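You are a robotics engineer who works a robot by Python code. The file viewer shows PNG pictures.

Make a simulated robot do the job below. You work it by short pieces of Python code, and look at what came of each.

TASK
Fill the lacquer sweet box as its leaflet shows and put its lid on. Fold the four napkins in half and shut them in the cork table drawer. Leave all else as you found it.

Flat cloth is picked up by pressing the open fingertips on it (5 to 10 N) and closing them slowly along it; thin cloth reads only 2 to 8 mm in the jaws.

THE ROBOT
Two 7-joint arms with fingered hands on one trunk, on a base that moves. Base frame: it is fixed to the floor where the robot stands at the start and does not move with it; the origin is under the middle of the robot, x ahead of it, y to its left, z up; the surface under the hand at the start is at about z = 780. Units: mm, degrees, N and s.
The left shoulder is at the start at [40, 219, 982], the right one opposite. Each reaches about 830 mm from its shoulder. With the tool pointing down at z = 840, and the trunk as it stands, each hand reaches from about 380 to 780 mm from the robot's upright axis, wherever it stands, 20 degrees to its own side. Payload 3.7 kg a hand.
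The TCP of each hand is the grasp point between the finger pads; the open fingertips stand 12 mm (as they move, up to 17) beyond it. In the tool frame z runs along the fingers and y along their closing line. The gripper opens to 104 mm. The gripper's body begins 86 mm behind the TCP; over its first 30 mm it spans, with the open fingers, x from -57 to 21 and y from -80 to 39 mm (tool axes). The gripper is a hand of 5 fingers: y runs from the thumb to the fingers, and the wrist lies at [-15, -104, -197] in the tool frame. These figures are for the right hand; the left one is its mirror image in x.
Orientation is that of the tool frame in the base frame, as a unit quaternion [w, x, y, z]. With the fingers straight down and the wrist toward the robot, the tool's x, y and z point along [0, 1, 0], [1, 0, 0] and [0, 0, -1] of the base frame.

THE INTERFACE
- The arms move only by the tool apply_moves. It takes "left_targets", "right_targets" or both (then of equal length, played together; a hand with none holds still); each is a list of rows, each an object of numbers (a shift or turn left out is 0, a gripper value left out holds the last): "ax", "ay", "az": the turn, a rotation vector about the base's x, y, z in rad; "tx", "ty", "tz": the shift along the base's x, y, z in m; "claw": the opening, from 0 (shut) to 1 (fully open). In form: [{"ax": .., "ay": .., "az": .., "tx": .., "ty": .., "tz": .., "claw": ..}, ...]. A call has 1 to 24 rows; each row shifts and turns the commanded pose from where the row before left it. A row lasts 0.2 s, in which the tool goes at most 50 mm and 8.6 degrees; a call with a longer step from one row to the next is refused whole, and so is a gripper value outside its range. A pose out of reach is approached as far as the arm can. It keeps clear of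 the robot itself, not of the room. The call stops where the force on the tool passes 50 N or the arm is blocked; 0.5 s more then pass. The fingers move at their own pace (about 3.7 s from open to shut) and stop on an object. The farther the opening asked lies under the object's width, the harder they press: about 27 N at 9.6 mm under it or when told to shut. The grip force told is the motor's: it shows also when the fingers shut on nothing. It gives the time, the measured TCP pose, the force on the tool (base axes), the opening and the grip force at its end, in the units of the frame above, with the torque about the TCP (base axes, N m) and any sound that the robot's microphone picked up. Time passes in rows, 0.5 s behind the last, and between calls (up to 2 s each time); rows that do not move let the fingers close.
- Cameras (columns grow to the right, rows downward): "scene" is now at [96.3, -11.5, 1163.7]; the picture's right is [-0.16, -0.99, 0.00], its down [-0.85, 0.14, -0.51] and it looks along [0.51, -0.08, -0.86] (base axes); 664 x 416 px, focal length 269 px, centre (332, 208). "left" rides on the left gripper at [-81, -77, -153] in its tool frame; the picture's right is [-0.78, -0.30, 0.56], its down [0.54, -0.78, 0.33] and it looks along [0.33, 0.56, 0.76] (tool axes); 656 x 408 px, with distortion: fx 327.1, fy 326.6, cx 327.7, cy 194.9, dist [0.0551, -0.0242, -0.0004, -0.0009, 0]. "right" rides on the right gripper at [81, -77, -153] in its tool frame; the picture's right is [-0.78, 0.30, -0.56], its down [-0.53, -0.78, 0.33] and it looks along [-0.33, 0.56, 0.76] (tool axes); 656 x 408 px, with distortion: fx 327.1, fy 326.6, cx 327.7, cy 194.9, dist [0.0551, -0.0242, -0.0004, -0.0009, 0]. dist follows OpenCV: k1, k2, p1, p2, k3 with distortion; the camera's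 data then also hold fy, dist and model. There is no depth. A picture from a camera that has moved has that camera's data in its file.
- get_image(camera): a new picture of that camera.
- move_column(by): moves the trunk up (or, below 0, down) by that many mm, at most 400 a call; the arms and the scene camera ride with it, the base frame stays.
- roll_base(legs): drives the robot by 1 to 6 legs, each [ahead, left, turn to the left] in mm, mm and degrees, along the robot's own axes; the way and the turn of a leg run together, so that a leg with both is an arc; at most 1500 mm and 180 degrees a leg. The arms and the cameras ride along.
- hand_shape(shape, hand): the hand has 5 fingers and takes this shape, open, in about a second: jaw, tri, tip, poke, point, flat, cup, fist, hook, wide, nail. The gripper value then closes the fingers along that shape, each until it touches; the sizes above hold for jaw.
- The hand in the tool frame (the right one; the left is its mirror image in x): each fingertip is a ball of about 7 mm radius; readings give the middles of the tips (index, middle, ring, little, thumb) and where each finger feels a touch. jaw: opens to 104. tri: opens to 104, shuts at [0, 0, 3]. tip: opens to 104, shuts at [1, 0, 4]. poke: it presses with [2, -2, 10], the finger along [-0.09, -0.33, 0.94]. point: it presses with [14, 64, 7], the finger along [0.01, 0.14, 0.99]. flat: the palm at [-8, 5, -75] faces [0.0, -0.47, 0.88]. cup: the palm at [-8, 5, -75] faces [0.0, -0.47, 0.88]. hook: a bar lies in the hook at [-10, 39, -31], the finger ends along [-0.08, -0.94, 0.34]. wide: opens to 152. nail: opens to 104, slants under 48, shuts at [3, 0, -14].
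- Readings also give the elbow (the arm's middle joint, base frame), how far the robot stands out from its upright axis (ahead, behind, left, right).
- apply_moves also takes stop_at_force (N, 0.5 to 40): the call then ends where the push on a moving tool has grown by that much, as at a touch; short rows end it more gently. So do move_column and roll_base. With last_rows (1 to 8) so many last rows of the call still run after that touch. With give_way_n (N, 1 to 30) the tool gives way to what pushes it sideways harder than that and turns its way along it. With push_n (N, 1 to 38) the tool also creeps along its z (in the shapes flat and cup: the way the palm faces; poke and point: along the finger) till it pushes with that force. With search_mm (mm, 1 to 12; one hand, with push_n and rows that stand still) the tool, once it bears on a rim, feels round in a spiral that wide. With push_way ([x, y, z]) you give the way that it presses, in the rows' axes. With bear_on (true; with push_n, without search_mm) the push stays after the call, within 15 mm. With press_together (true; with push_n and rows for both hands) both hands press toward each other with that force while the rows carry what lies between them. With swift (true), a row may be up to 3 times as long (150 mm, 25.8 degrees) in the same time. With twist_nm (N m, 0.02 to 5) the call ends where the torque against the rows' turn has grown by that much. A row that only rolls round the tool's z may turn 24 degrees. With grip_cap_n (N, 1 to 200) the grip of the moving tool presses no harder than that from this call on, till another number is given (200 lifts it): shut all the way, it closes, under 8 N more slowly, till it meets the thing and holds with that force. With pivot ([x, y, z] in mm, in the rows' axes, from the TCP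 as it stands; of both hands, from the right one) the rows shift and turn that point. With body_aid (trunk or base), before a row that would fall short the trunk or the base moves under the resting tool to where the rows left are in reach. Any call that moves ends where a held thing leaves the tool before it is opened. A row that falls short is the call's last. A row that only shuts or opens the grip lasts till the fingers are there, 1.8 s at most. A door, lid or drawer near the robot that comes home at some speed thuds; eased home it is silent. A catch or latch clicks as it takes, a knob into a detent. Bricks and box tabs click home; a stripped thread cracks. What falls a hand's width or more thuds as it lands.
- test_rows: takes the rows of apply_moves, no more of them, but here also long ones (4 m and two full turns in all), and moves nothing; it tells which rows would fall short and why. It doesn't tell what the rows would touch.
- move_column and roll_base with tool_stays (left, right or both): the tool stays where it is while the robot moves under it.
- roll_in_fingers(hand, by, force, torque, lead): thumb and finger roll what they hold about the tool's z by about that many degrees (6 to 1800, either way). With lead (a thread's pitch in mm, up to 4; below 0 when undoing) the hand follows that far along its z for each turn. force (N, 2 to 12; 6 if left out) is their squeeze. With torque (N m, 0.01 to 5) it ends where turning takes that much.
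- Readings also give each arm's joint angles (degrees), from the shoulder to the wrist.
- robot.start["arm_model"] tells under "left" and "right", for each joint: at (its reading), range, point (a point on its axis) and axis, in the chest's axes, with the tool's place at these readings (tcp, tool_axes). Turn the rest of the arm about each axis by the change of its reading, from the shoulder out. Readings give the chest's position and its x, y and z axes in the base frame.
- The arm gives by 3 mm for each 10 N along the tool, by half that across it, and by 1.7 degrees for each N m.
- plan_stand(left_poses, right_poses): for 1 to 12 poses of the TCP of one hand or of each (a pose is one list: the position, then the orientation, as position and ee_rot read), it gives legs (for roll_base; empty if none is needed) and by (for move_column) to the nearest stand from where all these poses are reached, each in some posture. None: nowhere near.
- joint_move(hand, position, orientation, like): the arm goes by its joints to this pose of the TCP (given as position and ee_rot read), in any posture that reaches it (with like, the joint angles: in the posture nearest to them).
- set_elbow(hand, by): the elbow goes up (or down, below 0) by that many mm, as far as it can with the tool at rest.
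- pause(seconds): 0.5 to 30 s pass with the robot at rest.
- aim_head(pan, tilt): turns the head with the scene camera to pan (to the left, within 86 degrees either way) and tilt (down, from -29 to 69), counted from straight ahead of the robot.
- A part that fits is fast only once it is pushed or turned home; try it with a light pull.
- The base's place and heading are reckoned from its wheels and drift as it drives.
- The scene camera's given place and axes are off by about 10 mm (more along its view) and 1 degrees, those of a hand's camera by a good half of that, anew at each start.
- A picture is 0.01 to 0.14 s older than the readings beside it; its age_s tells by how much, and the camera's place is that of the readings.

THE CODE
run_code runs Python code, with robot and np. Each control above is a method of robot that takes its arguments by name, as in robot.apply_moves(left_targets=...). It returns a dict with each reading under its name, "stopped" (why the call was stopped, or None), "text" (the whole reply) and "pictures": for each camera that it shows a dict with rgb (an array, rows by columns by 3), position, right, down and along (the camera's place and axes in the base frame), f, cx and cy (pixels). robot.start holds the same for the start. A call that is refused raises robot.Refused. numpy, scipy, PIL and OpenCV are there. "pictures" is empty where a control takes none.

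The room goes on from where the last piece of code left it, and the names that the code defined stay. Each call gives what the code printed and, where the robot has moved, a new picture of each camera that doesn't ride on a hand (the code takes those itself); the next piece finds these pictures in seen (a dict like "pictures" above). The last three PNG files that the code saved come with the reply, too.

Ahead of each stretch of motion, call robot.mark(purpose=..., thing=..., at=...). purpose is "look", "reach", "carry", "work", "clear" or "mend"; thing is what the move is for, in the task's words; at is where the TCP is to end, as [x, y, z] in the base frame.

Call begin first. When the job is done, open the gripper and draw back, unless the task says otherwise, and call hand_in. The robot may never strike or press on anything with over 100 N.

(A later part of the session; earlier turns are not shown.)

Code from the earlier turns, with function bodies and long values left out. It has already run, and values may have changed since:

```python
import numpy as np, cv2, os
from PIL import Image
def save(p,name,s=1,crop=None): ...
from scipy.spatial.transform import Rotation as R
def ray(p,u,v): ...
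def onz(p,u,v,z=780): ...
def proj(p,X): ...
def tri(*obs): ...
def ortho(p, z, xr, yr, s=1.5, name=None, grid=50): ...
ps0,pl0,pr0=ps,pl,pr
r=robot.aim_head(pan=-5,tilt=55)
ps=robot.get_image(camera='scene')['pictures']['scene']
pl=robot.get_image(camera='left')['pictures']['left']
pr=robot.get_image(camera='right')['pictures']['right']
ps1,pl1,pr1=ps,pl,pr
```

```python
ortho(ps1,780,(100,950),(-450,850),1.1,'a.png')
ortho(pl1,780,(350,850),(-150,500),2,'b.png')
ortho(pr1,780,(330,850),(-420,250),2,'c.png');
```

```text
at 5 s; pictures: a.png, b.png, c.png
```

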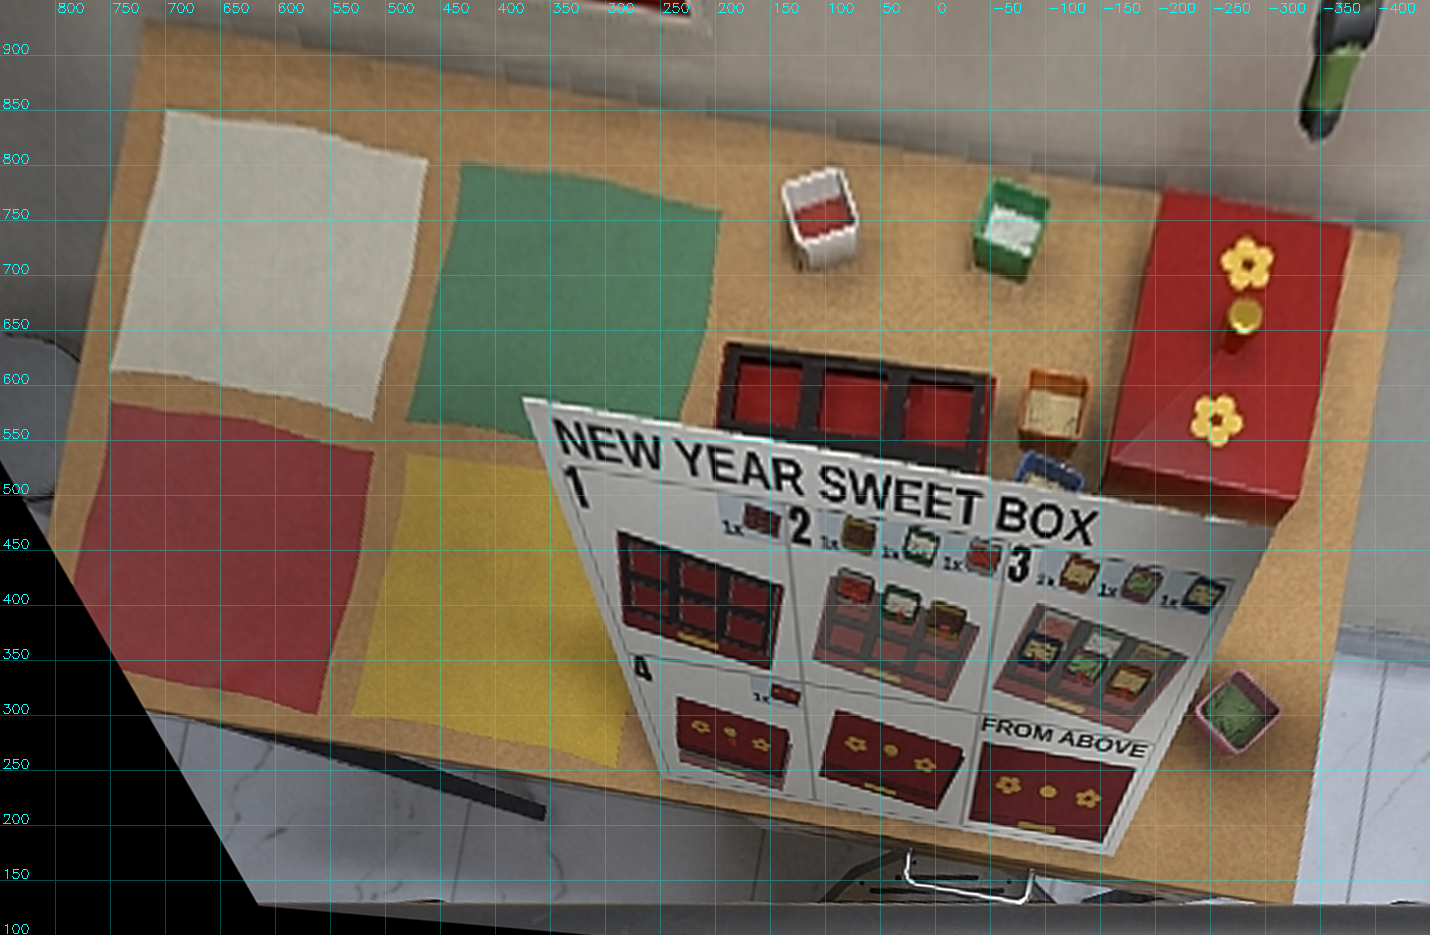

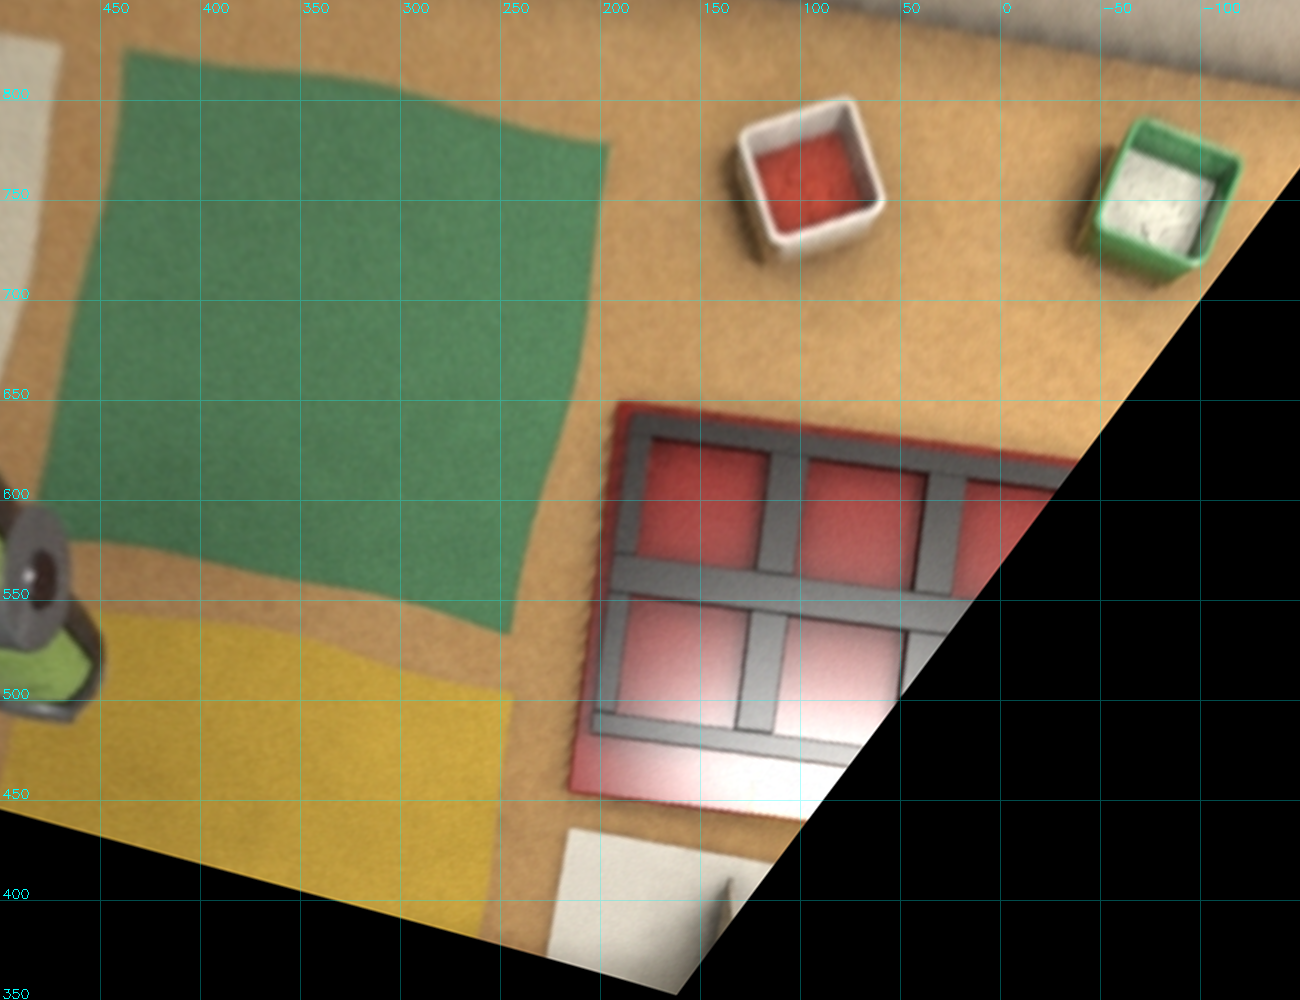

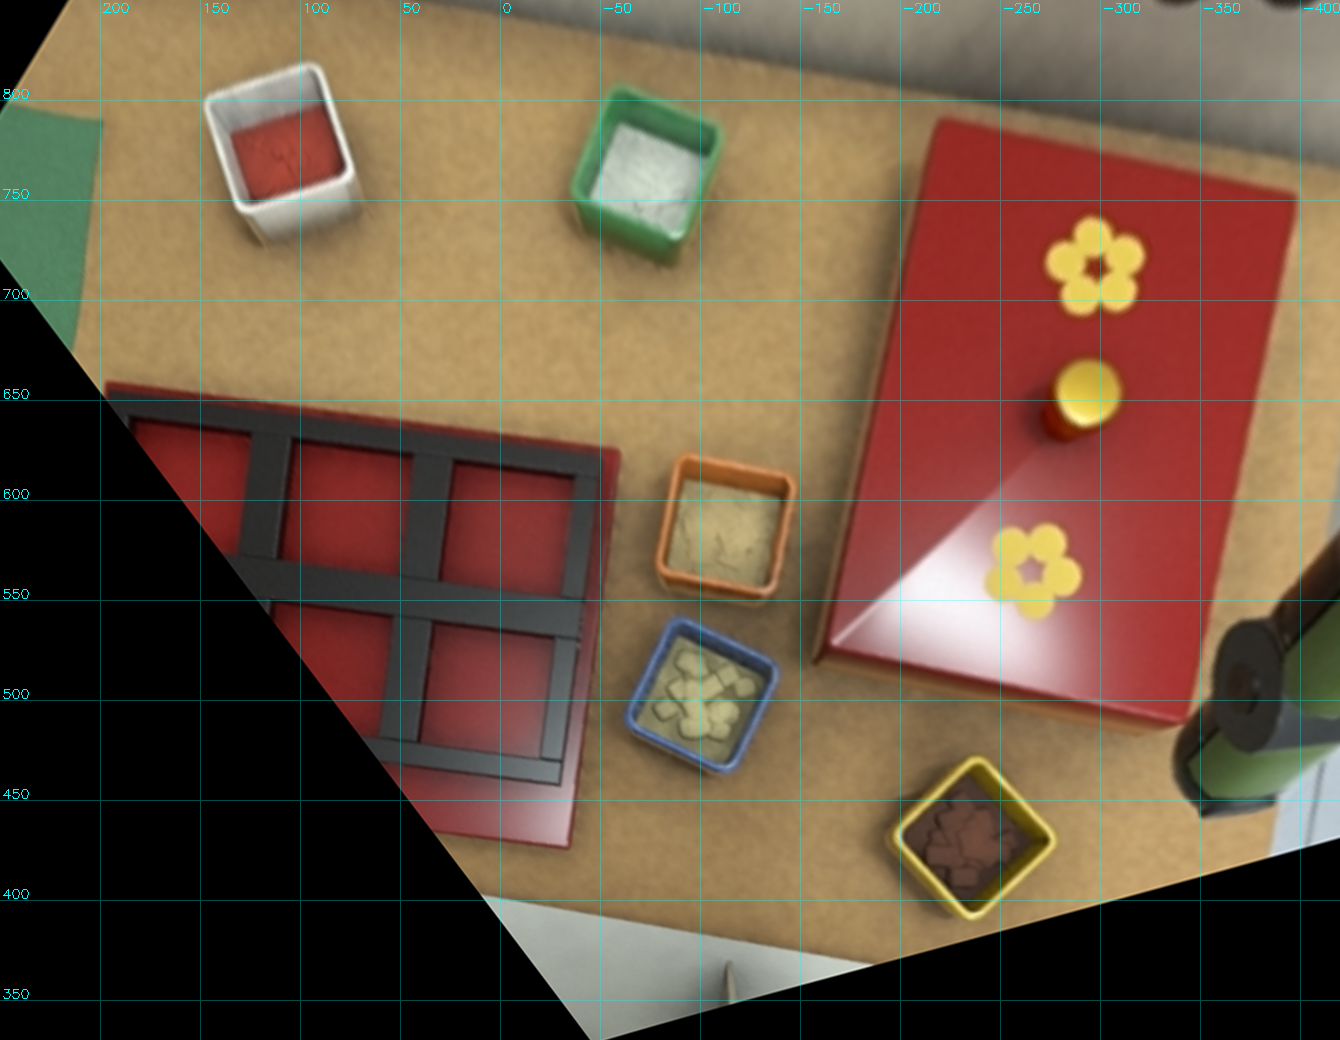

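```python
def Rq(q): return R.from_quat([q[1],q[2],q[3],q[0]]).as_matrix()
st0=robot.start; st1=r
def tipsW(st,h): return np.array(st[h+'_position'])+np.array(st[h+'_fingertips'])@Rq(st[h+'_ee_rot']).T
def zoom(p,box,s,name=None,pts=None,step=10,circ=None):
    x0,y0,x1,y1=box
    im=np.asarray(p['rgb']).astype(np.uint8)
    M=np.array([[s,0,-x0*s],[0,s,-y0*s]],float)
    im=cv2.warpAffine(im,M,(int((x1-x0)*s),int((y1-y0)*s)),flags=cv2.INTER_CUBIC)
    if step:
      for x in range(int(np.ceil(x0/step)*step),x1,step):
        cv2.line(im,(int((x-x0)*s),0),(int((x-x0)*s),6),(0,255,255),1); 
        if x%(2*step)==0: cv2.putText(im,str(x),(int((x-x0)*s)-10,18),0,0.4,(0,255,255),1)
      for y in range(int(np.ceil(y0/step)*step),y1,step):
        cv2.line(im,(0,int((y-y0)*s)),(6,int((y-y0)*s)),(0,255,255),1)
        if y%(2*step)==0: cv2.putText(im,str(y),(8,int((y-y0)*s)+4),0,0.4,(0,255,255),1)
    if pts is not None:
        for i,(u,v) in enumerate(pts):
            c=(int(round((u-x0)*s)),int(round((v-y0)*s)))
            cv2.drawMarker(im,c,(255,0,255),cv2.MARKER_CROSS,9,1)
            if circ is not None: cv2.circle(im,c,int(circ[i]*s),(255,0,255),1)
    if name: Image.fromarray(im).save(name)
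    return im
for h,p,box in (('left',pl1,(240,120,420,400)),('right',pr1,(250,120,430,400))):
    T=tipsW(st1,h); uv=proj(p,T); print(uv)
    dep=(T-p['position'])@p['along']
    zoom(p,box,4,h+'.png',uv,circ=7*327/dep)
    Rt=Rq(st1[h+'_ee_rot']); print(Rt.T@(p['position']-np.array(st1[h+'_position'])), [np.round(Rt.T@p[k],4).tolist() for k in ('right','down','along')])
T=np.vstack([tipsW(st1,'left'),tipsW(st1,'right')]); uv=proj(ps1,T); print(uv)
zoom(ps1,(40,0,460,150),3.3,'s.png',uv,circ=7*269/((T-ps1['position'])@ps1['along']));
```

```text
[[310.6 174.2]
 [291.6 187.4]
 [269.6 197. ]
 [235.6 204. ]
 [366.3 365.9]]
[ -80.7  -77.1 -152.7] [[-0.7754, -0.2986, 0.5564], [0.5359, -0.7773, 0.3297], [0.3341, 0.5538, 0.7627]]
[[345.5 175.6]
 [364.7 188.9]
 [386.2 200.1]
 [421.5 205.5]
 [290.4 368. ]]
[  81.4  -76.8 -152.8] [[-0.7763, 0.2988, -0.5549], [-0.5355, -0.777, 0.3307], [-0.3324, 0.554, 0.7632]]
[[126.6  35.9]
 [115.6  36.8]
 [102.4  33.5]
 [ 82.3  21.4]
 [ 89.6  77.1]
 [393.   80.5]
 [402.7  80. ]
 [412.8  77.4]
 [424.7  66.9]
 [414.1 123.1]]
at 5 s; pictures: left.png, right.png, s.png
```

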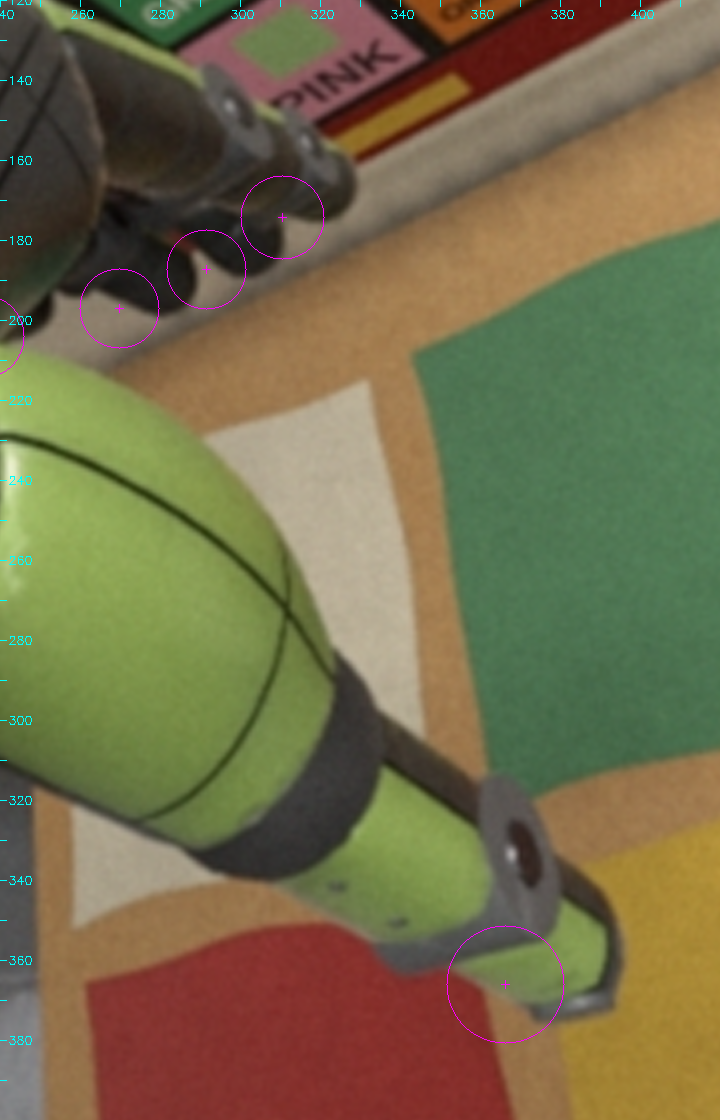

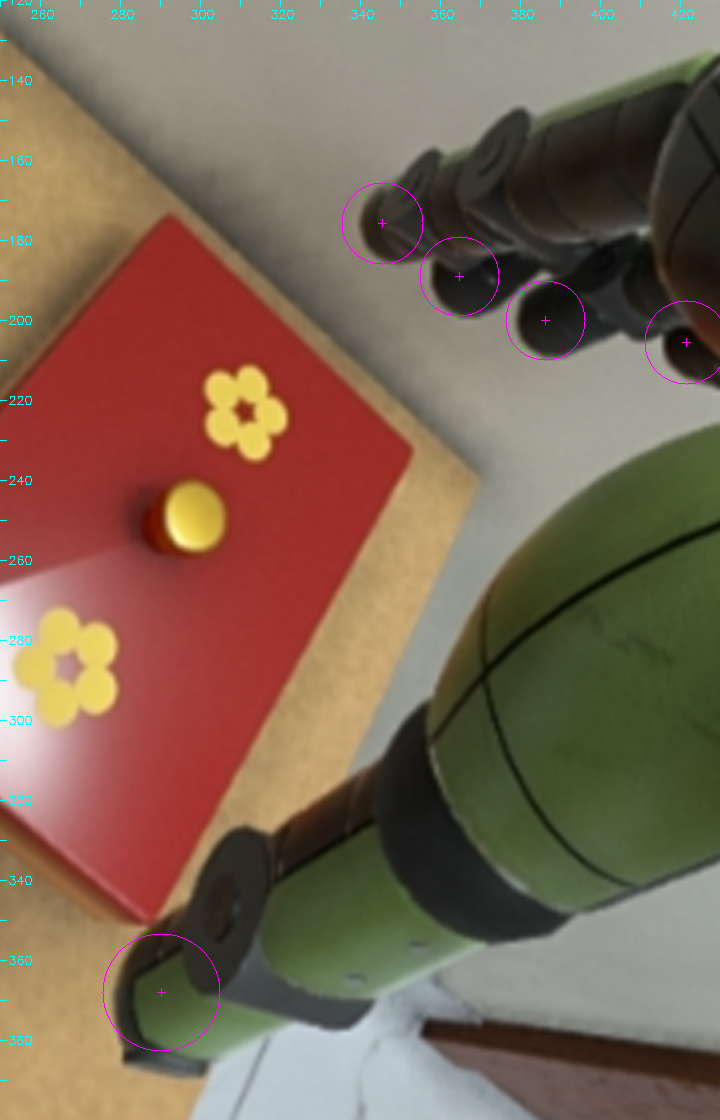

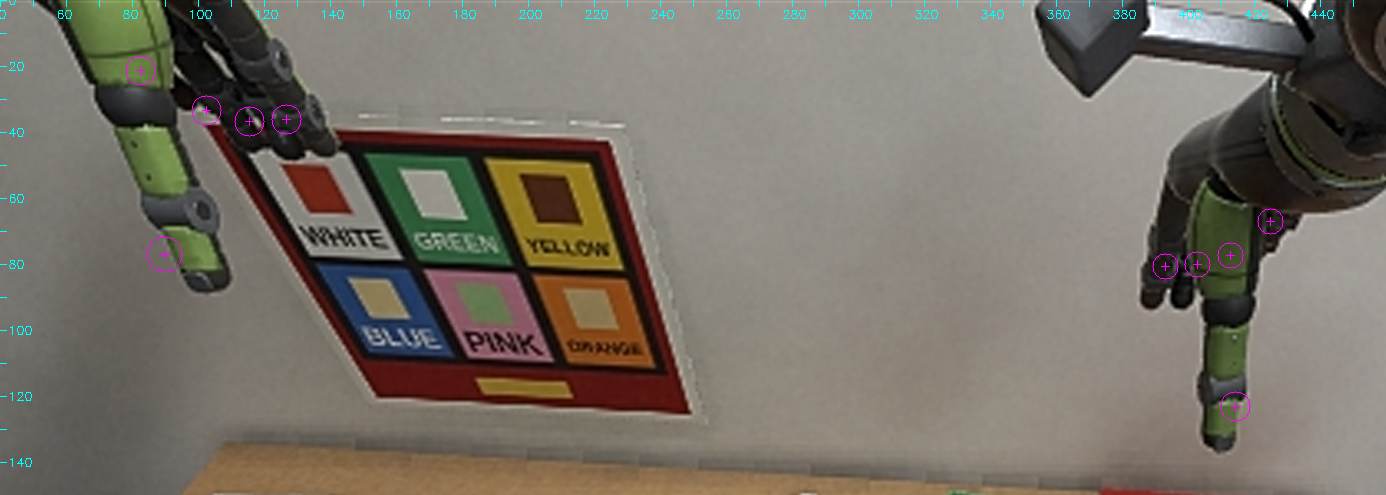

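```python
from scipy.optimize import least_squares
V={}  # name -> (cam, pic, state)
def addview(n,cam,p,st): V[n]=(cam,p,st)
addview('l0','left',pl0,st0);addview('r0','right',pr0,st0);addview('s0','scene',ps0,st0)
addview('l1','left',pl1,st1);addview('r1','right',pr1,st1);addview('s1','scene',ps1,st1)
OBS=[]
def ob(v,d,s=2):
    for n,(x,y) in d.items(): OBS.append((v,n,(x+.5)/s-.5,(y+.5)/s-.5))
ob('l0',dict(T_gFR=(801,190),T_gNR=(916,543),T_yFR=(955,598),bFL=(899,318),bNL=(1079,678),fNL=(1056,600),footL=(1109,725),T_rFR=(535,704),T_wNR=(524,660),T_yFL=(569,687)))
ob('l1',dict(T_gFR=(897,328),T_gNR=(996,588),T_gFL=(687,416),T_yFR=(1026,626),bFL=(979,435),bNL=(1105,673),fNL=(1091,628),footL=(1124,702),T_wFR=(665,432),T_wNL=(518,704),T_rFL=(524,732)))
ob('r0',dict(bFR=(447,228),bNR=(74,576),fNR=(135,481),fFR=(431,213),lNL=(566,485),lFL=(768,204),lNR=(822,720),T_lNLb=(523,503)))
ob('r1',dict(T_gFR=(149,51),bFL=(10,149),bFR=(345,390),bNR=(115,624),fNR=(149,571),fFR=(332,383),lNL=(404,564),lFL=(586,348),lFR=(707,466),lNR=(573,701),knob=(597,498),flF=(623,447),flN=(535,574),T_tFR=(741,478),T_lNLb=(389,568)))
ob('s1',dict(T_gFR=(508,320),T_gFL=(367,310),T_wFR=(348,310),T_wNL=(110,416),T_wNR=(270,431),T_rFL=(97,434),T_rFR=(263,449),T_yFL=(285,447),T_yNR=(385,655),bFL=(503,376),bFR=(668,381),lFL=(748,297),lFR=(852,303),lNR=(867,431),flF=(801,323),flN=(804,393),knob=(806,345),T_tFR=(882,307),T_tNR=(971,728),leafTL=(372,412),leafBR=(805,697),leafBL=(423,662)))
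ob('s0',dict(T_yNR=(110,280),T_tNR=(549,302),leafTL=(29.5,39.5),leafBR=(428,286.5),leafBL=(139,282),T_yFL=(44,151)),1)
TIPS=[('l1','left',0,319.5,165.5),('l1','left',1,301.5,179.5),('l1','left',2,279.5,189),('l1','left',4,381.4,358),
('r1','right',0,349,176.5),('r1','right',1,367,189.5),('r1','right',2,389,200),('r1','right',3,425.5,206),('r1','right',4,294,371),
('s1','left',0,137.5,42.5),('s1','left',1,127,43.5),('s1','left',4,102.5,82.5),('s1','right',0,389,89),('s1','right',1,398,89),('s1','right',4,409.5,131.5)]
CAL={c:np.zeros(6) for c in ('left','right','scene')}
def fix(p,cam,cal=None,extra=None):
    c=CAL[cam] if cal is None else cal
    A=np.stack([p['right'],p['down'],p['along']],1)
    q=dict(p); q['position']=np.array(p['position'])+A@c[:3]
    B=A@R.from_rotvec(np.radians(c[3:])).as_matrix()
    if extra is not None:
        q['position']=q['position']+extra[:3]; B=R.from_rotvec(np.radians(extra[3:])).as_matrix()@B
    q['right'],q['down'],q['along']=B.T
    return q
def BA(verbose=True):
    global PT,EX,ZT
    names=sorted({o[1] for o in OBS}); vs=list(V); cams=['left','right','scene']
    P0=[]
    for n in names:
        oo=[(fix(V[v][1],V[v][0]),u,w) for v,m,u,w in OBS if m==n]
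        P0.append(onz(*oo[0],780) if (n.startswith('T_') or len(oo)<2) else tri(*oo)[0])
    x0=np.concatenate([np.concatenate([CAL[c] for c in cams]),np.zeros(6*len(vs)),[780],np.ravel(P0)])
    byv={v:[(names.index(m),u,w) for vv,m,u,w in OBS if vv==v] for v in vs}
    def unpack(x):
        cal={c:x[6*i:6*i+6] for i,c in enumerate(cams)}
        ex={v:x[18+6*i:24+6*i] for i,v in enumerate(vs)}
        k=18+6*len(vs); return cal,ex,x[k],x[k+1:].reshape(-1,3)
    def res(x,det=False):
        cal,ex,zt,P=unpack(x); out=[];D=[]
        for v in vs:
            cam,p,st=V[v]; q=fix(p,cam,cal[cam],ex[v])
            if byv[v]:
                a=np.array(byv[v]); e=proj(q,P[a[:,0].astype(int)])-a[:,1:]; out.append(e.ravel()/0.6)
                D+= [(v,names[int(i)],np.round(ee,1)) for i,ee in zip(a[:,0],e) if np.abs(ee).max()>1.0]
            out.append(ex[v]/(np.array([1.5]*3+[.25]*3) if cam!='scene' else np.array([1]*3+[.15]*3)))
        for v,h,i,u,w in TIPS:
            cam,p,st=V[v]; q=fix(p,cam,cal[cam],None if cam!='scene' else ex[v])
            e=proj(q,tipsW(st,h)[i])[0]-[u,w]; out.append(e/((1.0 if i<4 else 2) if cam!='scene' else 2.5)); D.append((v,h,i,np.round(e,1)))
        for c in cams: out.append(cal[c]/(np.array([4,4,5,.6,.6,.6]) if c!='scene' else np.array([8,8,14,1,1,1])))
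        out.append([(zt-780)/6])
        out.append([(P[i,2]-zt)/1.0 if n.startswith('T_') else (P[i,2]-800)/300 for i,n in enumerate(names)])
        return D if det else np.concatenate(out)
    s=least_squares(res,x0,loss='soft_l1',f_scale=1.5,x_scale='jac')
    cal,EX,ZT,P=unpack(s.x); CAL.update(cal); PT=dict(zip(names,P))
    if verbose:
        print('cost',s.cost,'zt',ZT); 
        for c in cams: print(c,np.round(CAL[c],2).tolist())
        for v in vs: print(v,np.round(EX[v],2).tolist())
        for d in res(s.x,True): print(d)
        for n in names: print(n,PT[n])
BA()
def G(v): return fix(V[v][1],V[v][0],None,EX.get(v))
```

```text
cost 30.306303410506718 zt 776.1512371915456
left [-6.5, 4.32, 1.0, -0.2, -0.04, -0.59]
right [-0.7, -0.5, 0.22, -0.08, -0.4, -0.37]
scene [0.81, 0.88, -12.83, 0.84, 0.03, -0.41]
l0 [0.7, -0.89, 0.02, -0.1, -0.16, 0.04]
r0 [-1.04, 0.75, -0.85, 0.26, 0.13, 0.16]
s0 [0.59, -0.46, -0.41, -0.06, -0.02, 0.06]
l1 [-0.11, -0.5, 1.35, -0.07, -0.04, -0.03]
r1 [-0.36, 0.88, 0.12, -0.09, 0.16, 0.11]
s1 [-0.72, 0.41, 0.4, 0.05, 0.01, -0.05]
('l1', 'left', 0, array([1.4, 0.9]))
('l1', 'left', 1, array([-0.2,  0.1]))
('l1', 'left', 2, array([-0.4,  0.1]))
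('l1', 'left', 4, array([-2.5, -1.2]))
('r1', 'right', 0, array([-0.1, -0.5]))
('r1', 'right', 1, array([ 1.1, -0. ]))
('r1', 'right', 2, array([0.6, 0.7]))
('r1', 'right', 3, array([-0.4,  0.5]))
('r1', 'right', 4, array([-1. , -2.7]))
('s1', 'left', 0, array([-1.9,  2.3]))
('s1', 'left', 1, array([-2.1,  2. ]))
('s1', 'left', 4, array([-1.8,  1.9]))
('s1', 'right', 0, array([ 2.3, -0.5]))
('s1', 'right', 1, array([ 2.7, -1. ]))
('s1', 'right', 4, array([ 1.7, -1.7]))
T_gFL [827.1 445.7 776. ]
T_gFR [781.7 202.6 776.1]
T_gNR [533.1 251.5 776.1]
T_lNLb [ 516.  -155.4  776.3]
T_rFL [594.1 770.3 776. ]
T_rFR [548.  524.2 776.1]
T_tFR [ 761.4 -441.6  776.1]
T_tNR [ 129.6 -335.3  776.2]
T_wFR [826.  478.6 776.2]
T_wNL [625.  770.1 776.1]
T_wNR [578.2 526.6 776.3]
T_yFL [547.7 493.7 776.1]
T_yFR [501.7 247.9 776.3]
T_yNR [255.6 293.6 776.3]
bFL [646.7 196.3 785.2]
bFR [614.6 -57.  789.1]
bNL [454.6 219.4 772.4]
bNR [420.5 -32.6 784.3]
fFR [612.4 -47.5 794.1]
fNL [483.3 209.2 790.4]
fNR [451.1 -29.4 794.6]
flF [ 681.5 -272.1  830.2]
flN [ 547.1 -245.4  827.2]
footL [436.1 217.8 801.3]
knob [ 617.3 -259.9  849.8]
lFL [ 753.4 -203.1  822.9]
lFR [ 707.9 -355.8  840.8]
lNL [ 511.9 -154.4  827.9]
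lNR [ 479.  -314.9  825. ]
leafBL [243.  245.7 784.3]
leafBR [ 172.5 -163.9  792.8]
leafTL [ 394.3  226.1 1041.4]
at 5 s; pictures: none, as the robot has not moved
```

```python
def sq(c,yaw,a,b=None):
    b=a if b is None else b
    t=np.radians(yaw); e1=np.array([np.cos(t),np.sin(t)]); e2=np.array([-np.sin(t),np.cos(t)])
    return np.array([np.array(c[:2])+i*a/2*e1+j*b/2*e2 for i,j in ((1,1),(1,-1),(-1,-1),(-1,1))])
def patch(p,c,z,h=50,s=3,polys=(),label='',grid=0):
    im=ortho(p,z,(c[0]-h,c[0]+h),(c[1]-h,c[1]+h),s,grid=grid)[:int(2*h*s),:int(2*h*s)].copy()
    for P in polys:
        q=np.stack([(c[1]+h-P[:,1])*s,(c[0]+h-P[:,0])*s],1)
        cv2.polylines(im,[np.round(q*8).astype(np.int32)],True,(255,0,255),1,cv2.LINE_AA,3)
    cv2.putText(im,label,(3,14),0,0.5,(255,255,255),1)
    return im
CUP=dict(white=[745,107,17],green=[733,-66,-20],orange=[577,-104,-10],blue=[494,-94,-25],yellow=[425,-224,45],pink=[290,-268,-40])
def sheet(rows,name):
    w=max(len(r) for r in rows)
    rows=[r+[np.zeros_like(r[0])]*(w-len(r)) for r in rows]
    Image.fromarray(np.vstack([np.hstack(r) for r in rows])).save(name)
vv=dict(white=['l0','l1','r1','s1'],green=['r0','l1','r1','s1'],orange=['r0','r1','s1'],blue=['r0','r1'],yellow=['r0','r1'],pink=['s0','s1'])
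for nm,cs in (('a.png',['white','green','orange']),('b.png',['blue','yellow','pink'])):
    sheet([[patch(G(v),CUP[c],814,50,3.4,[sq(CUP[c],CUP[c][2],54)],c+' '+v) for v in vv[c]] for c in cs],nm)
```

```text
at 5 s; pictures: a.png, b.png
```

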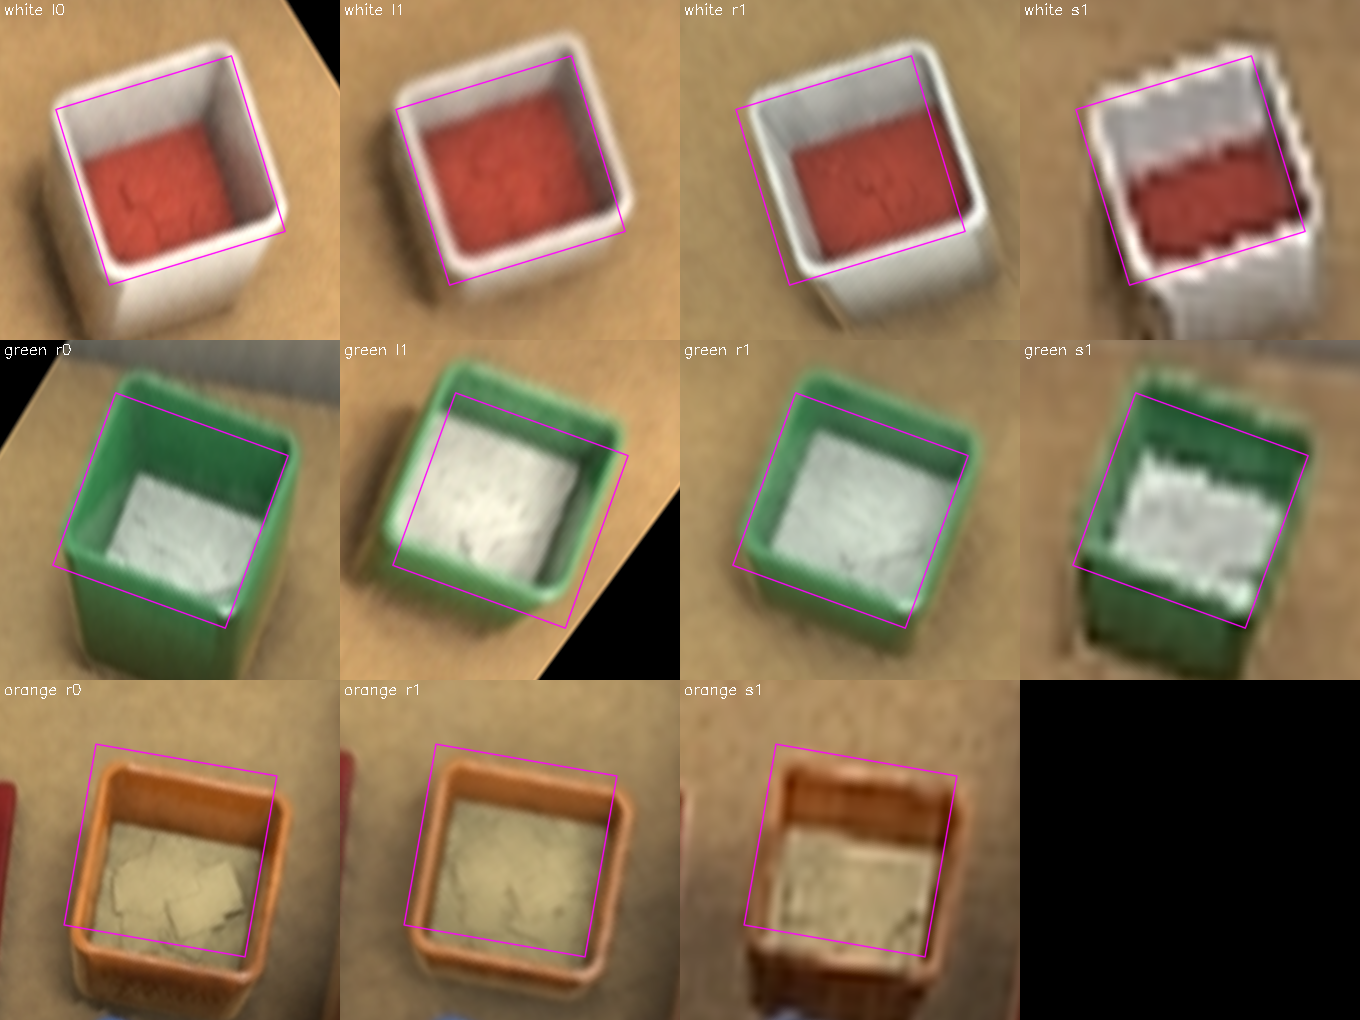

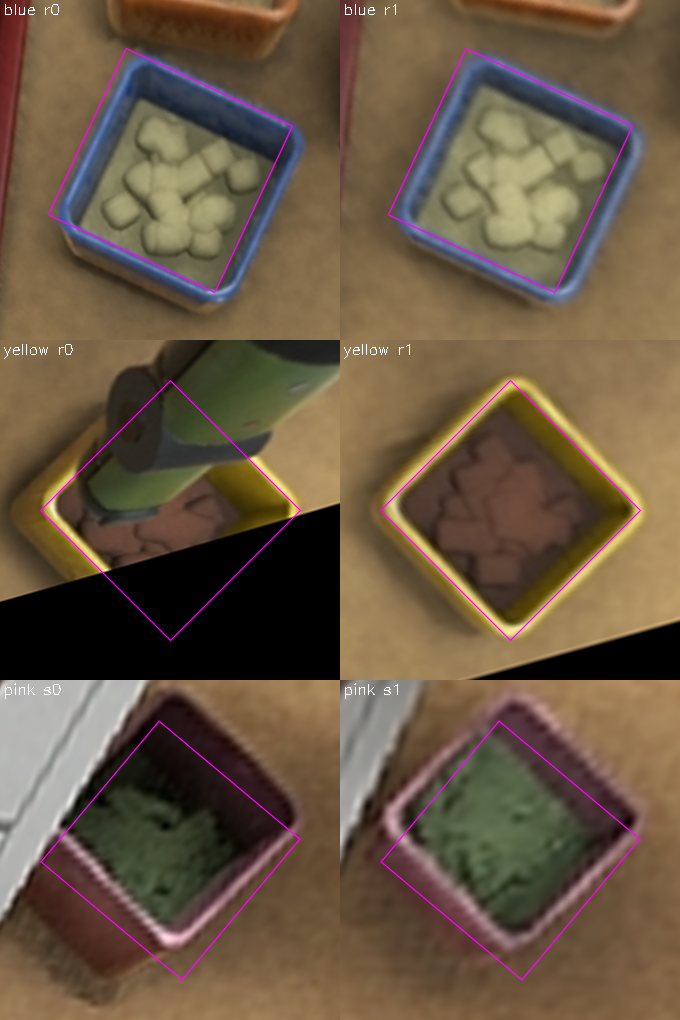

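```python
CUP=dict(white=[749,103,17],green=[738,-68,-20],orange=[571,-108,-10],blue=[491,-98,-26],yellow=[426,-225,45],pink=[298,-270,-43])
def boxpolys(c,yaw,pitch=78,cell=60,outer=(160,238)):
    t=np.radians(yaw); e1=np.array([np.cos(t),np.sin(t)]); e2=np.array([-np.sin(t),np.cos(t)])
    P=[sq(np.array(c[:2])+i*pitch/2*e1+j*pitch*e2,yaw,cell) for i in (1,-1) for j in (1,0,-1)]
    return P+[sq(c,yaw,*outer)]
BX=[546,80]; BY=-7
sheet([[patch(G(v),BX,792,140,2.4,boxpolys(BX,BY),v) for v in ('r0','r1')],[patch(G(v),BX,792,140,2.4,boxpolys(BX,BY),v) for v in ('l0','l1')]],'a.png')
LID=[615,-259]
sheet([[patch(G(v),LID,827,150,2.2,[sq(LID,-11.5,244,166)],v) for v in ('r0','r1')]],'b.png')
```

```text
at 5 s; pictures: a.png, b.png
```

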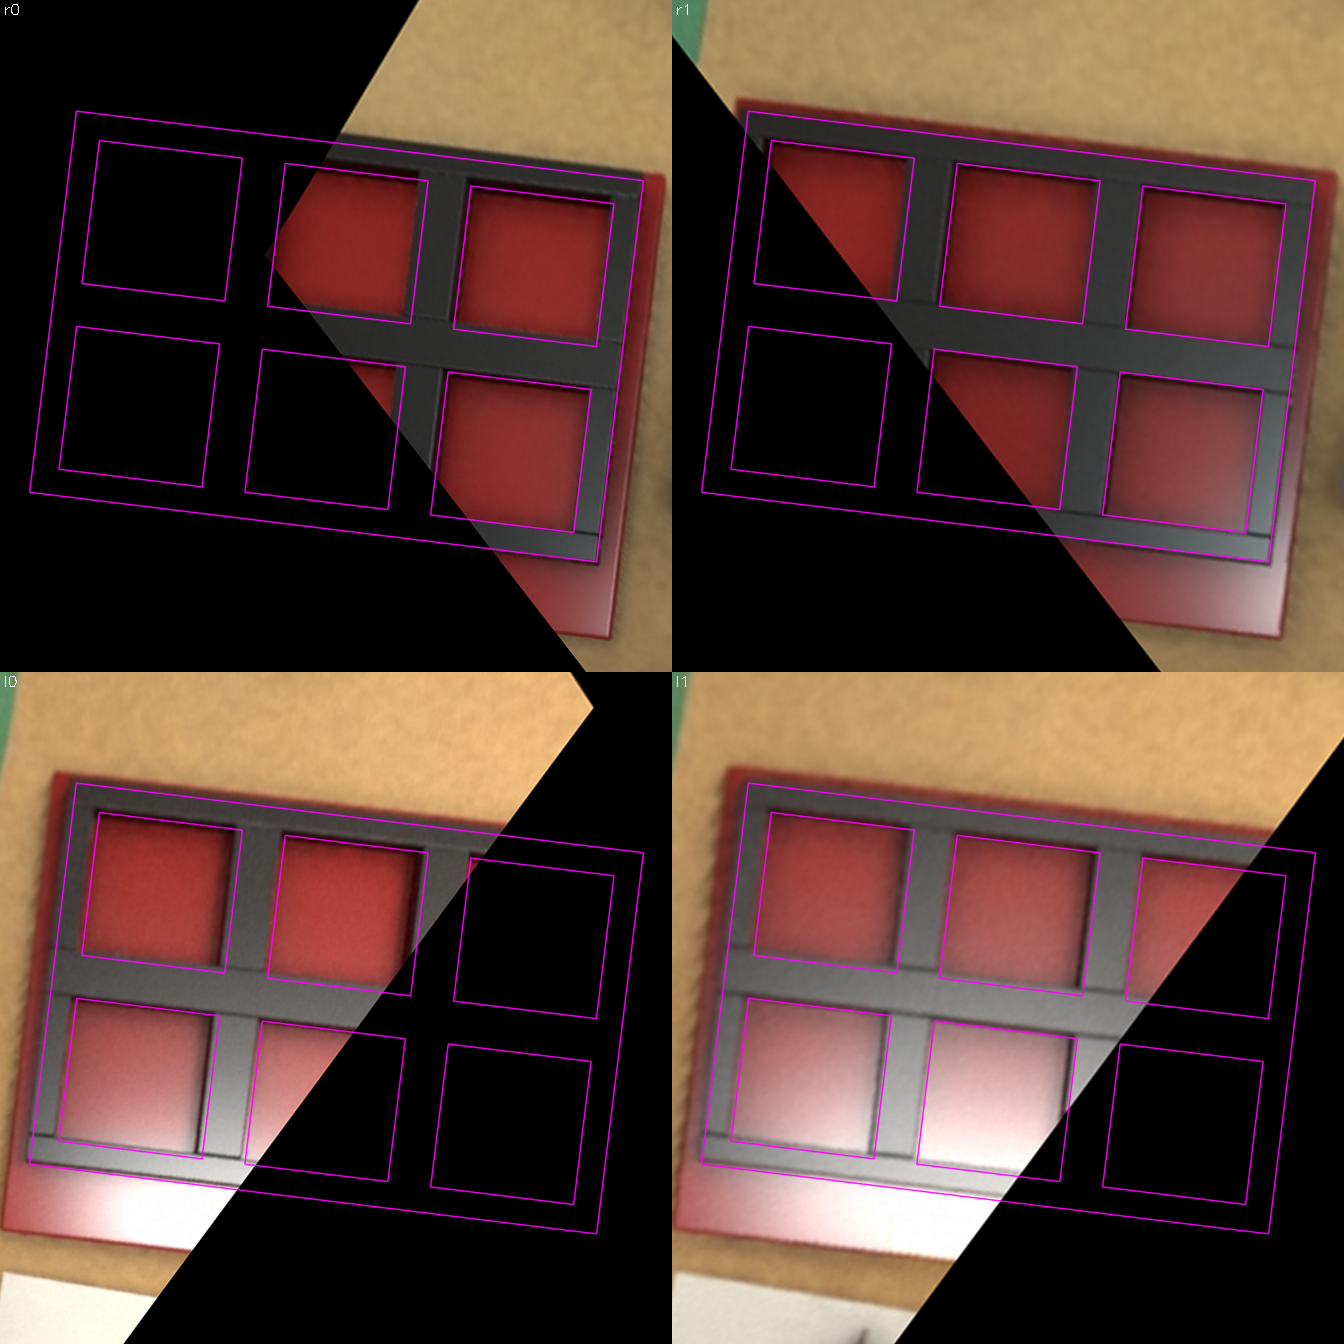

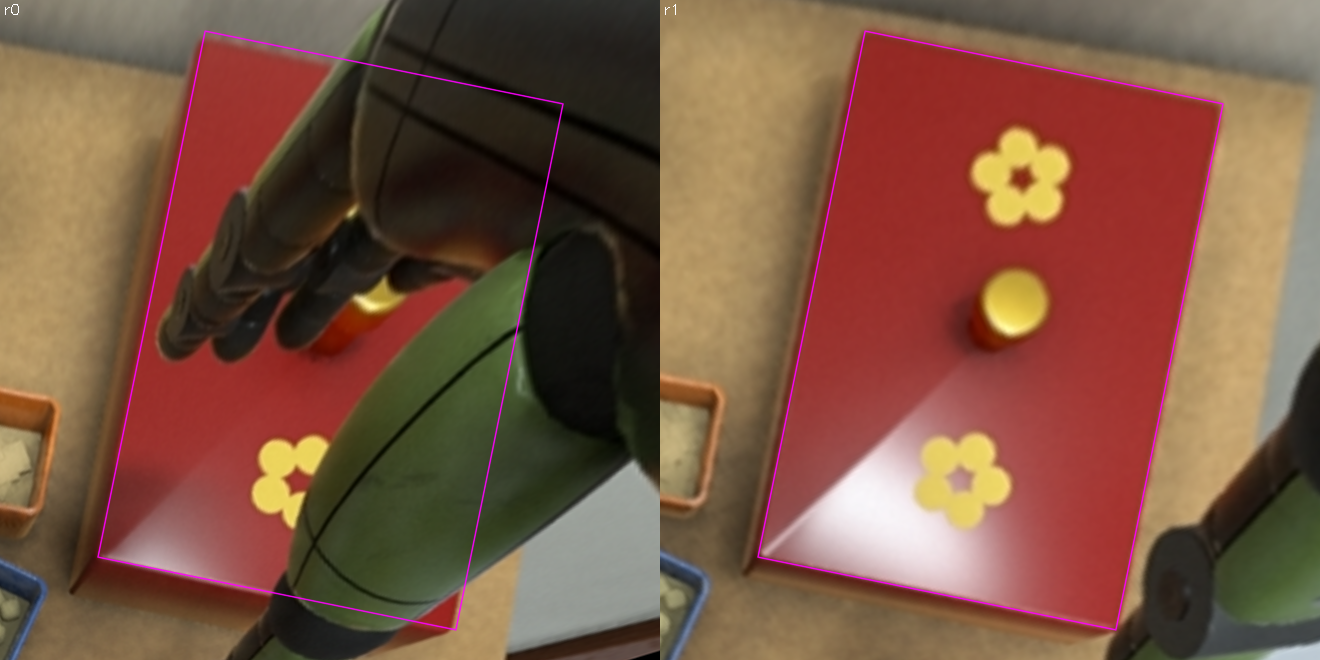

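```python
def Ry(yaw,pitch=0,roll=0):
    R0=np.array([[0,1,0],[1,0,0],[0,0,-1]],float).T
    return R.from_euler('ZYX',[yaw,pitch,roll],degrees=True).as_matrix()@R0
def quat(M):
    q=R.from_matrix(M).as_quat(); return [q[3],q[0],q[1],q[2]]
def row(p0,M0,p1,M1,claw=None):
    a=R.from_matrix(M1@M0.T).as_rotvec(); t=(np.array(p1,float)-np.array(p0,float))/1000
    d=dict(ax=float(a[0]),ay=float(a[1]),az=float(a[2]),tx=float(t[0]),ty=float(t[1]),tz=float(t[2]))
    if claw is not None: d['claw']=float(claw)
    return d
S=st1
def pose(h,st=None):
    st=st or S; return np.array(st[h+'_position'],float),Rq(st[h+'_ee_rot'])
p,M=pose('right')
t=robot.test_rows(right_targets=[row(p,M,[738,-68,900],Ry(-20)),row([738,-68,900],Ry(-20),[738,-68,803],Ry(-20))]); print(t)
t=robot.test_rows(right_targets=[row(p,M,[575,-2,900],Ry(83)),row([575,-2,900],Ry(83),[575,-2,810],Ry(83))]); print(t)
print(robot.plan_stand(right_poses=[[738,-68,803]+quat(Ry(-20)),[749,103,803]+quat(Ry(17)),[594,152,810]+quat(Ry(83)),[298,-270,803]+quat(Ry(47))]))
```

```text
{'stopped': None, 'text': 'right hand would fall short: row 1, 2 (row 1: the arm is stretched; short by 22.0 mm and 1.0 degrees; no clear posture reaches the last pose from here; it does with the base 100.0 mm ahead and 0.0 to the left; with body_aid the robot looks for a place from which the rows are in reach)\nright fingertips at the last pose, as now bent (base frame): [[793.0, -83.0, 801.0], [789.0, -99.0, 800.0], [783.0, -115.0, 804.0], [776.0, -128.0, 823.0], [681.0, -48.0, 802.0]]', 'right hand would fall short': 'row 1, 2 (row 1: the arm is stretched; short by 22.0 mm and 1.0 degrees; no clear posture reaches the last pose from here; it does with the base 100.0 mm ahead and 0.0 to the left; with body_aid the robot looks for a place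 from which the rows are in reach)', 'right fingertips at the last pose, as now bent (base frame)': [[793.0, -83.0, 801.0], [789.0, -99.0, 800.0], [783.0, -115.0, 804.0], [776.0, -128.0, 823.0], [681.0, -48.0, 802.0]], 'pictures': {}}
{'stopped': None, 'text': 'right hand would fall short: row 1, 2 (row 1: joint 7 at its end (1 is at the shoulder); short by 122.0 mm and 32.0 degrees; another posture of the arm reaches the last pose; with body_aid the robot looks for a place from which the rows are in reach)\nright fingertips at the last pose, as now bent (base frame): [[575.0, 56.0, 808.0], [592.0, 55.0, 807.0], [609.0, 53.0, 811.0], [623.0, 49.0, 830.0], [567.0, -61.0, 809.0]]', 'right hand would fall short': 'row 1, 2 (row 1: joint 7 at its end (1 is at the shoulder); short by 122.0 mm and 32.0 degrees; another posture of the arm reaches the last pose; with body_aid the robot looks for a place from which the rows are in reach)', 'right fingertips at the last pose, as now bent (base frame)': [[575.0, 56.0, 808.0], [592.0, 55.0, 807.0], [609.0, 53.0, 811.0], [623.0, 49.0, 830.0], [567.0, -61.0, 809.0]], 'pictures': {}}
{'stopped': None, 'text': 'legs: [[225.0, 75.0, 0.0]]\nby: 0.0', 'legs': [[225.0, 75.0, 0.0]], 'by': 0.0, 'pictures': {}}
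at 5 s; pictures: scene
```

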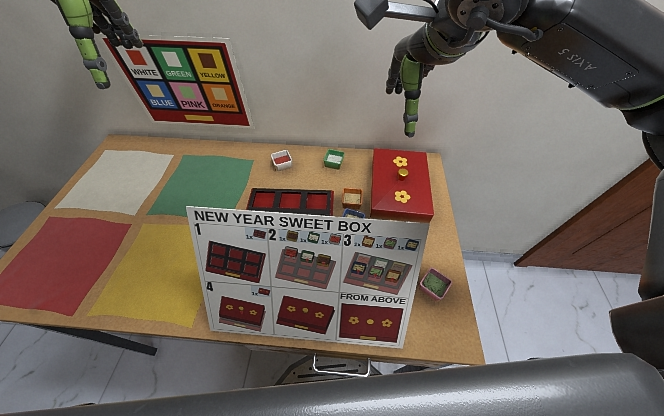

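```python
AM=robot.start['arm_model']
def rotm(a,t):
    K=np.array([[0,-a[2],a[1]],[a[2],0,-a[0]],[-a[1],a[0],0]]); return np.eye(3)+np.sin(t)*K+(1-np.cos(t))*K@K
_A={h:dict(at=np.array(AM[h]['at']),pt=np.array(AM[h]['point']),ax=np.array(AM[h]['axis'])/np.linalg.norm(AM[h]['axis'],axis=1)[:,None],tcp=np.array(AM[h]['tcp']),T=R.from_matrix(np.array(AM[h]['tool_axes']).T).as_matrix(),rg=np.array(AM[h]['range'])) for h in ('left','right')}
def fk(h,q):
    a=_A[h]; Rm=np.eye(3); t=np.zeros(3); P=[];X=[]
    for i in range(7):
        P.append(Rm@a['pt'][i]+t); X.append(Rm@a['ax'][i])
        Ri=rotm(a['ax'][i],np.radians(q[i]-a['at'][i])); t=Rm@(a['pt'][i]-Ri@a['pt'][i])+t; Rm=Rm@Ri
    return Rm@a['tcp']+t,Rm@a['T'],np.array(P),np.array(X)
def chest(st): return np.array(st['chest position'],float),np.array(st['chest axes'],float).T
def stand(x,y,hd,z): return np.array([x,y,z],float),R.from_euler('z',hd,degrees=True).as_matrix()
def ik(h,ch,p,M,q0,qpref=None,it=60,lim=True):
    c,C=ch; pt=C.T@(np.array(p,float)-c); Mt=C.T@M; q=np.array(q0,float); rg=_A[h]['rg']
    for k in range(it):
        x,Rm,P,X=fk(h,q); e=np.concatenate([(pt-x)/300,R.from_matrix(Mt@Rm.T).as_rotvec()])
        J=np.vstack([np.cross(X,x-P).T/300,X.T])
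        if np.linalg.norm(e)<3e-4 and (qpref is None or k>8): break
        Ji=J.T@np.linalg.inv(J@J.T+1e-3*np.eye(6)); dq=Ji@e
        if qpref is not None: dq+=(np.eye(7)-Ji@J)@np.radians(qpref-q)*0.2
        dq*=min(1,0.3/max(np.abs(dq).max(),1e-9)); q=q+np.degrees(dq)
        if lim: q=np.clip(q,rg[:,0]+1,rg[:,1]-1)
    x,Rm,P,X=fk(h,q)
    return q,np.linalg.norm(pt-x)+300*np.linalg.norm(R.from_matrix(Mt@Rm.T).as_rotvec()),P@C.T+c
for h in ('left','right'):
    x,Rm,P,X=fk(h,st1[h+'_joint angles']); c,C=chest(st1); print(C@x+c,st1[h+'_position'],C@P[3]+c,st1[h+'_elbow'])
    print(np.linalg.norm(P[3]-P[1]),np.linalg.norm(P[5]-P[3]),(P[5]-x)@Rm,X[6]@Rm)
    print(fk(h,np.zeros(7))[2],fk(h,np.zeros(7))[0],fk(h,np.zeros(7))[1])
# leaflet model
print(onz(G('s1'),(857+.5)/2-.5,(446+.5)/2-.5,1041))
```

```text
[ 520.8  272.1 1232.2] [522.1, 272.4, 1230.1] [ 247.6  458.9 1263.9] [245.9, 458.8, 1264.0]
317.745045779972 293.4640338803999 [  15.1 -104.5 -197.2] [ 0.  -0.6 -0.8]
[[  38.5  150.2    0.7]
 [  38.5  218.8    0.7]
 [  38.7  218.9  -94.4]
 [  59.   218.9 -316.4]
 [  39.1  219.  -410.1]
 [  39.4  219.  -609.2]
 [  39.6  219.  -664.1]] [   4.6  204.1 -829.6] [[-0.   0.8 -0.6]
 [ 1.   0.   0. ]
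 [ 0.  -0.6 -0.8]]
[ 481.4 -157.2 1162.5] [482.7, -157.5, 1161.1] [ 281.5 -426.9 1247.3] [279.0, -426.9, 1248.0]
317.8455533883749 293.4884817103985 [ -15.  -104.5 -197.2] [0.  0.6 0.8]
[[  38.5 -151.     0.6]
 [  38.5 -219.5    0.6]
 [  38.6 -219.5  -94.6]
 [  59.  -219.4 -316.6]
 [  39.2 -219.4 -410.4]
 [  39.5 -219.3 -609.5]
 [  39.5 -219.3 -664.4]] [   4.5 -204.2 -829.9] [[ 0.   0.8 -0.6]
 [ 1.   0.   0. ]
 [ 0.  -0.6 -0.8]]
[ 325.9 -190.8 1041. ]
at 5 s; pictures: none, as the robot has not moved
```

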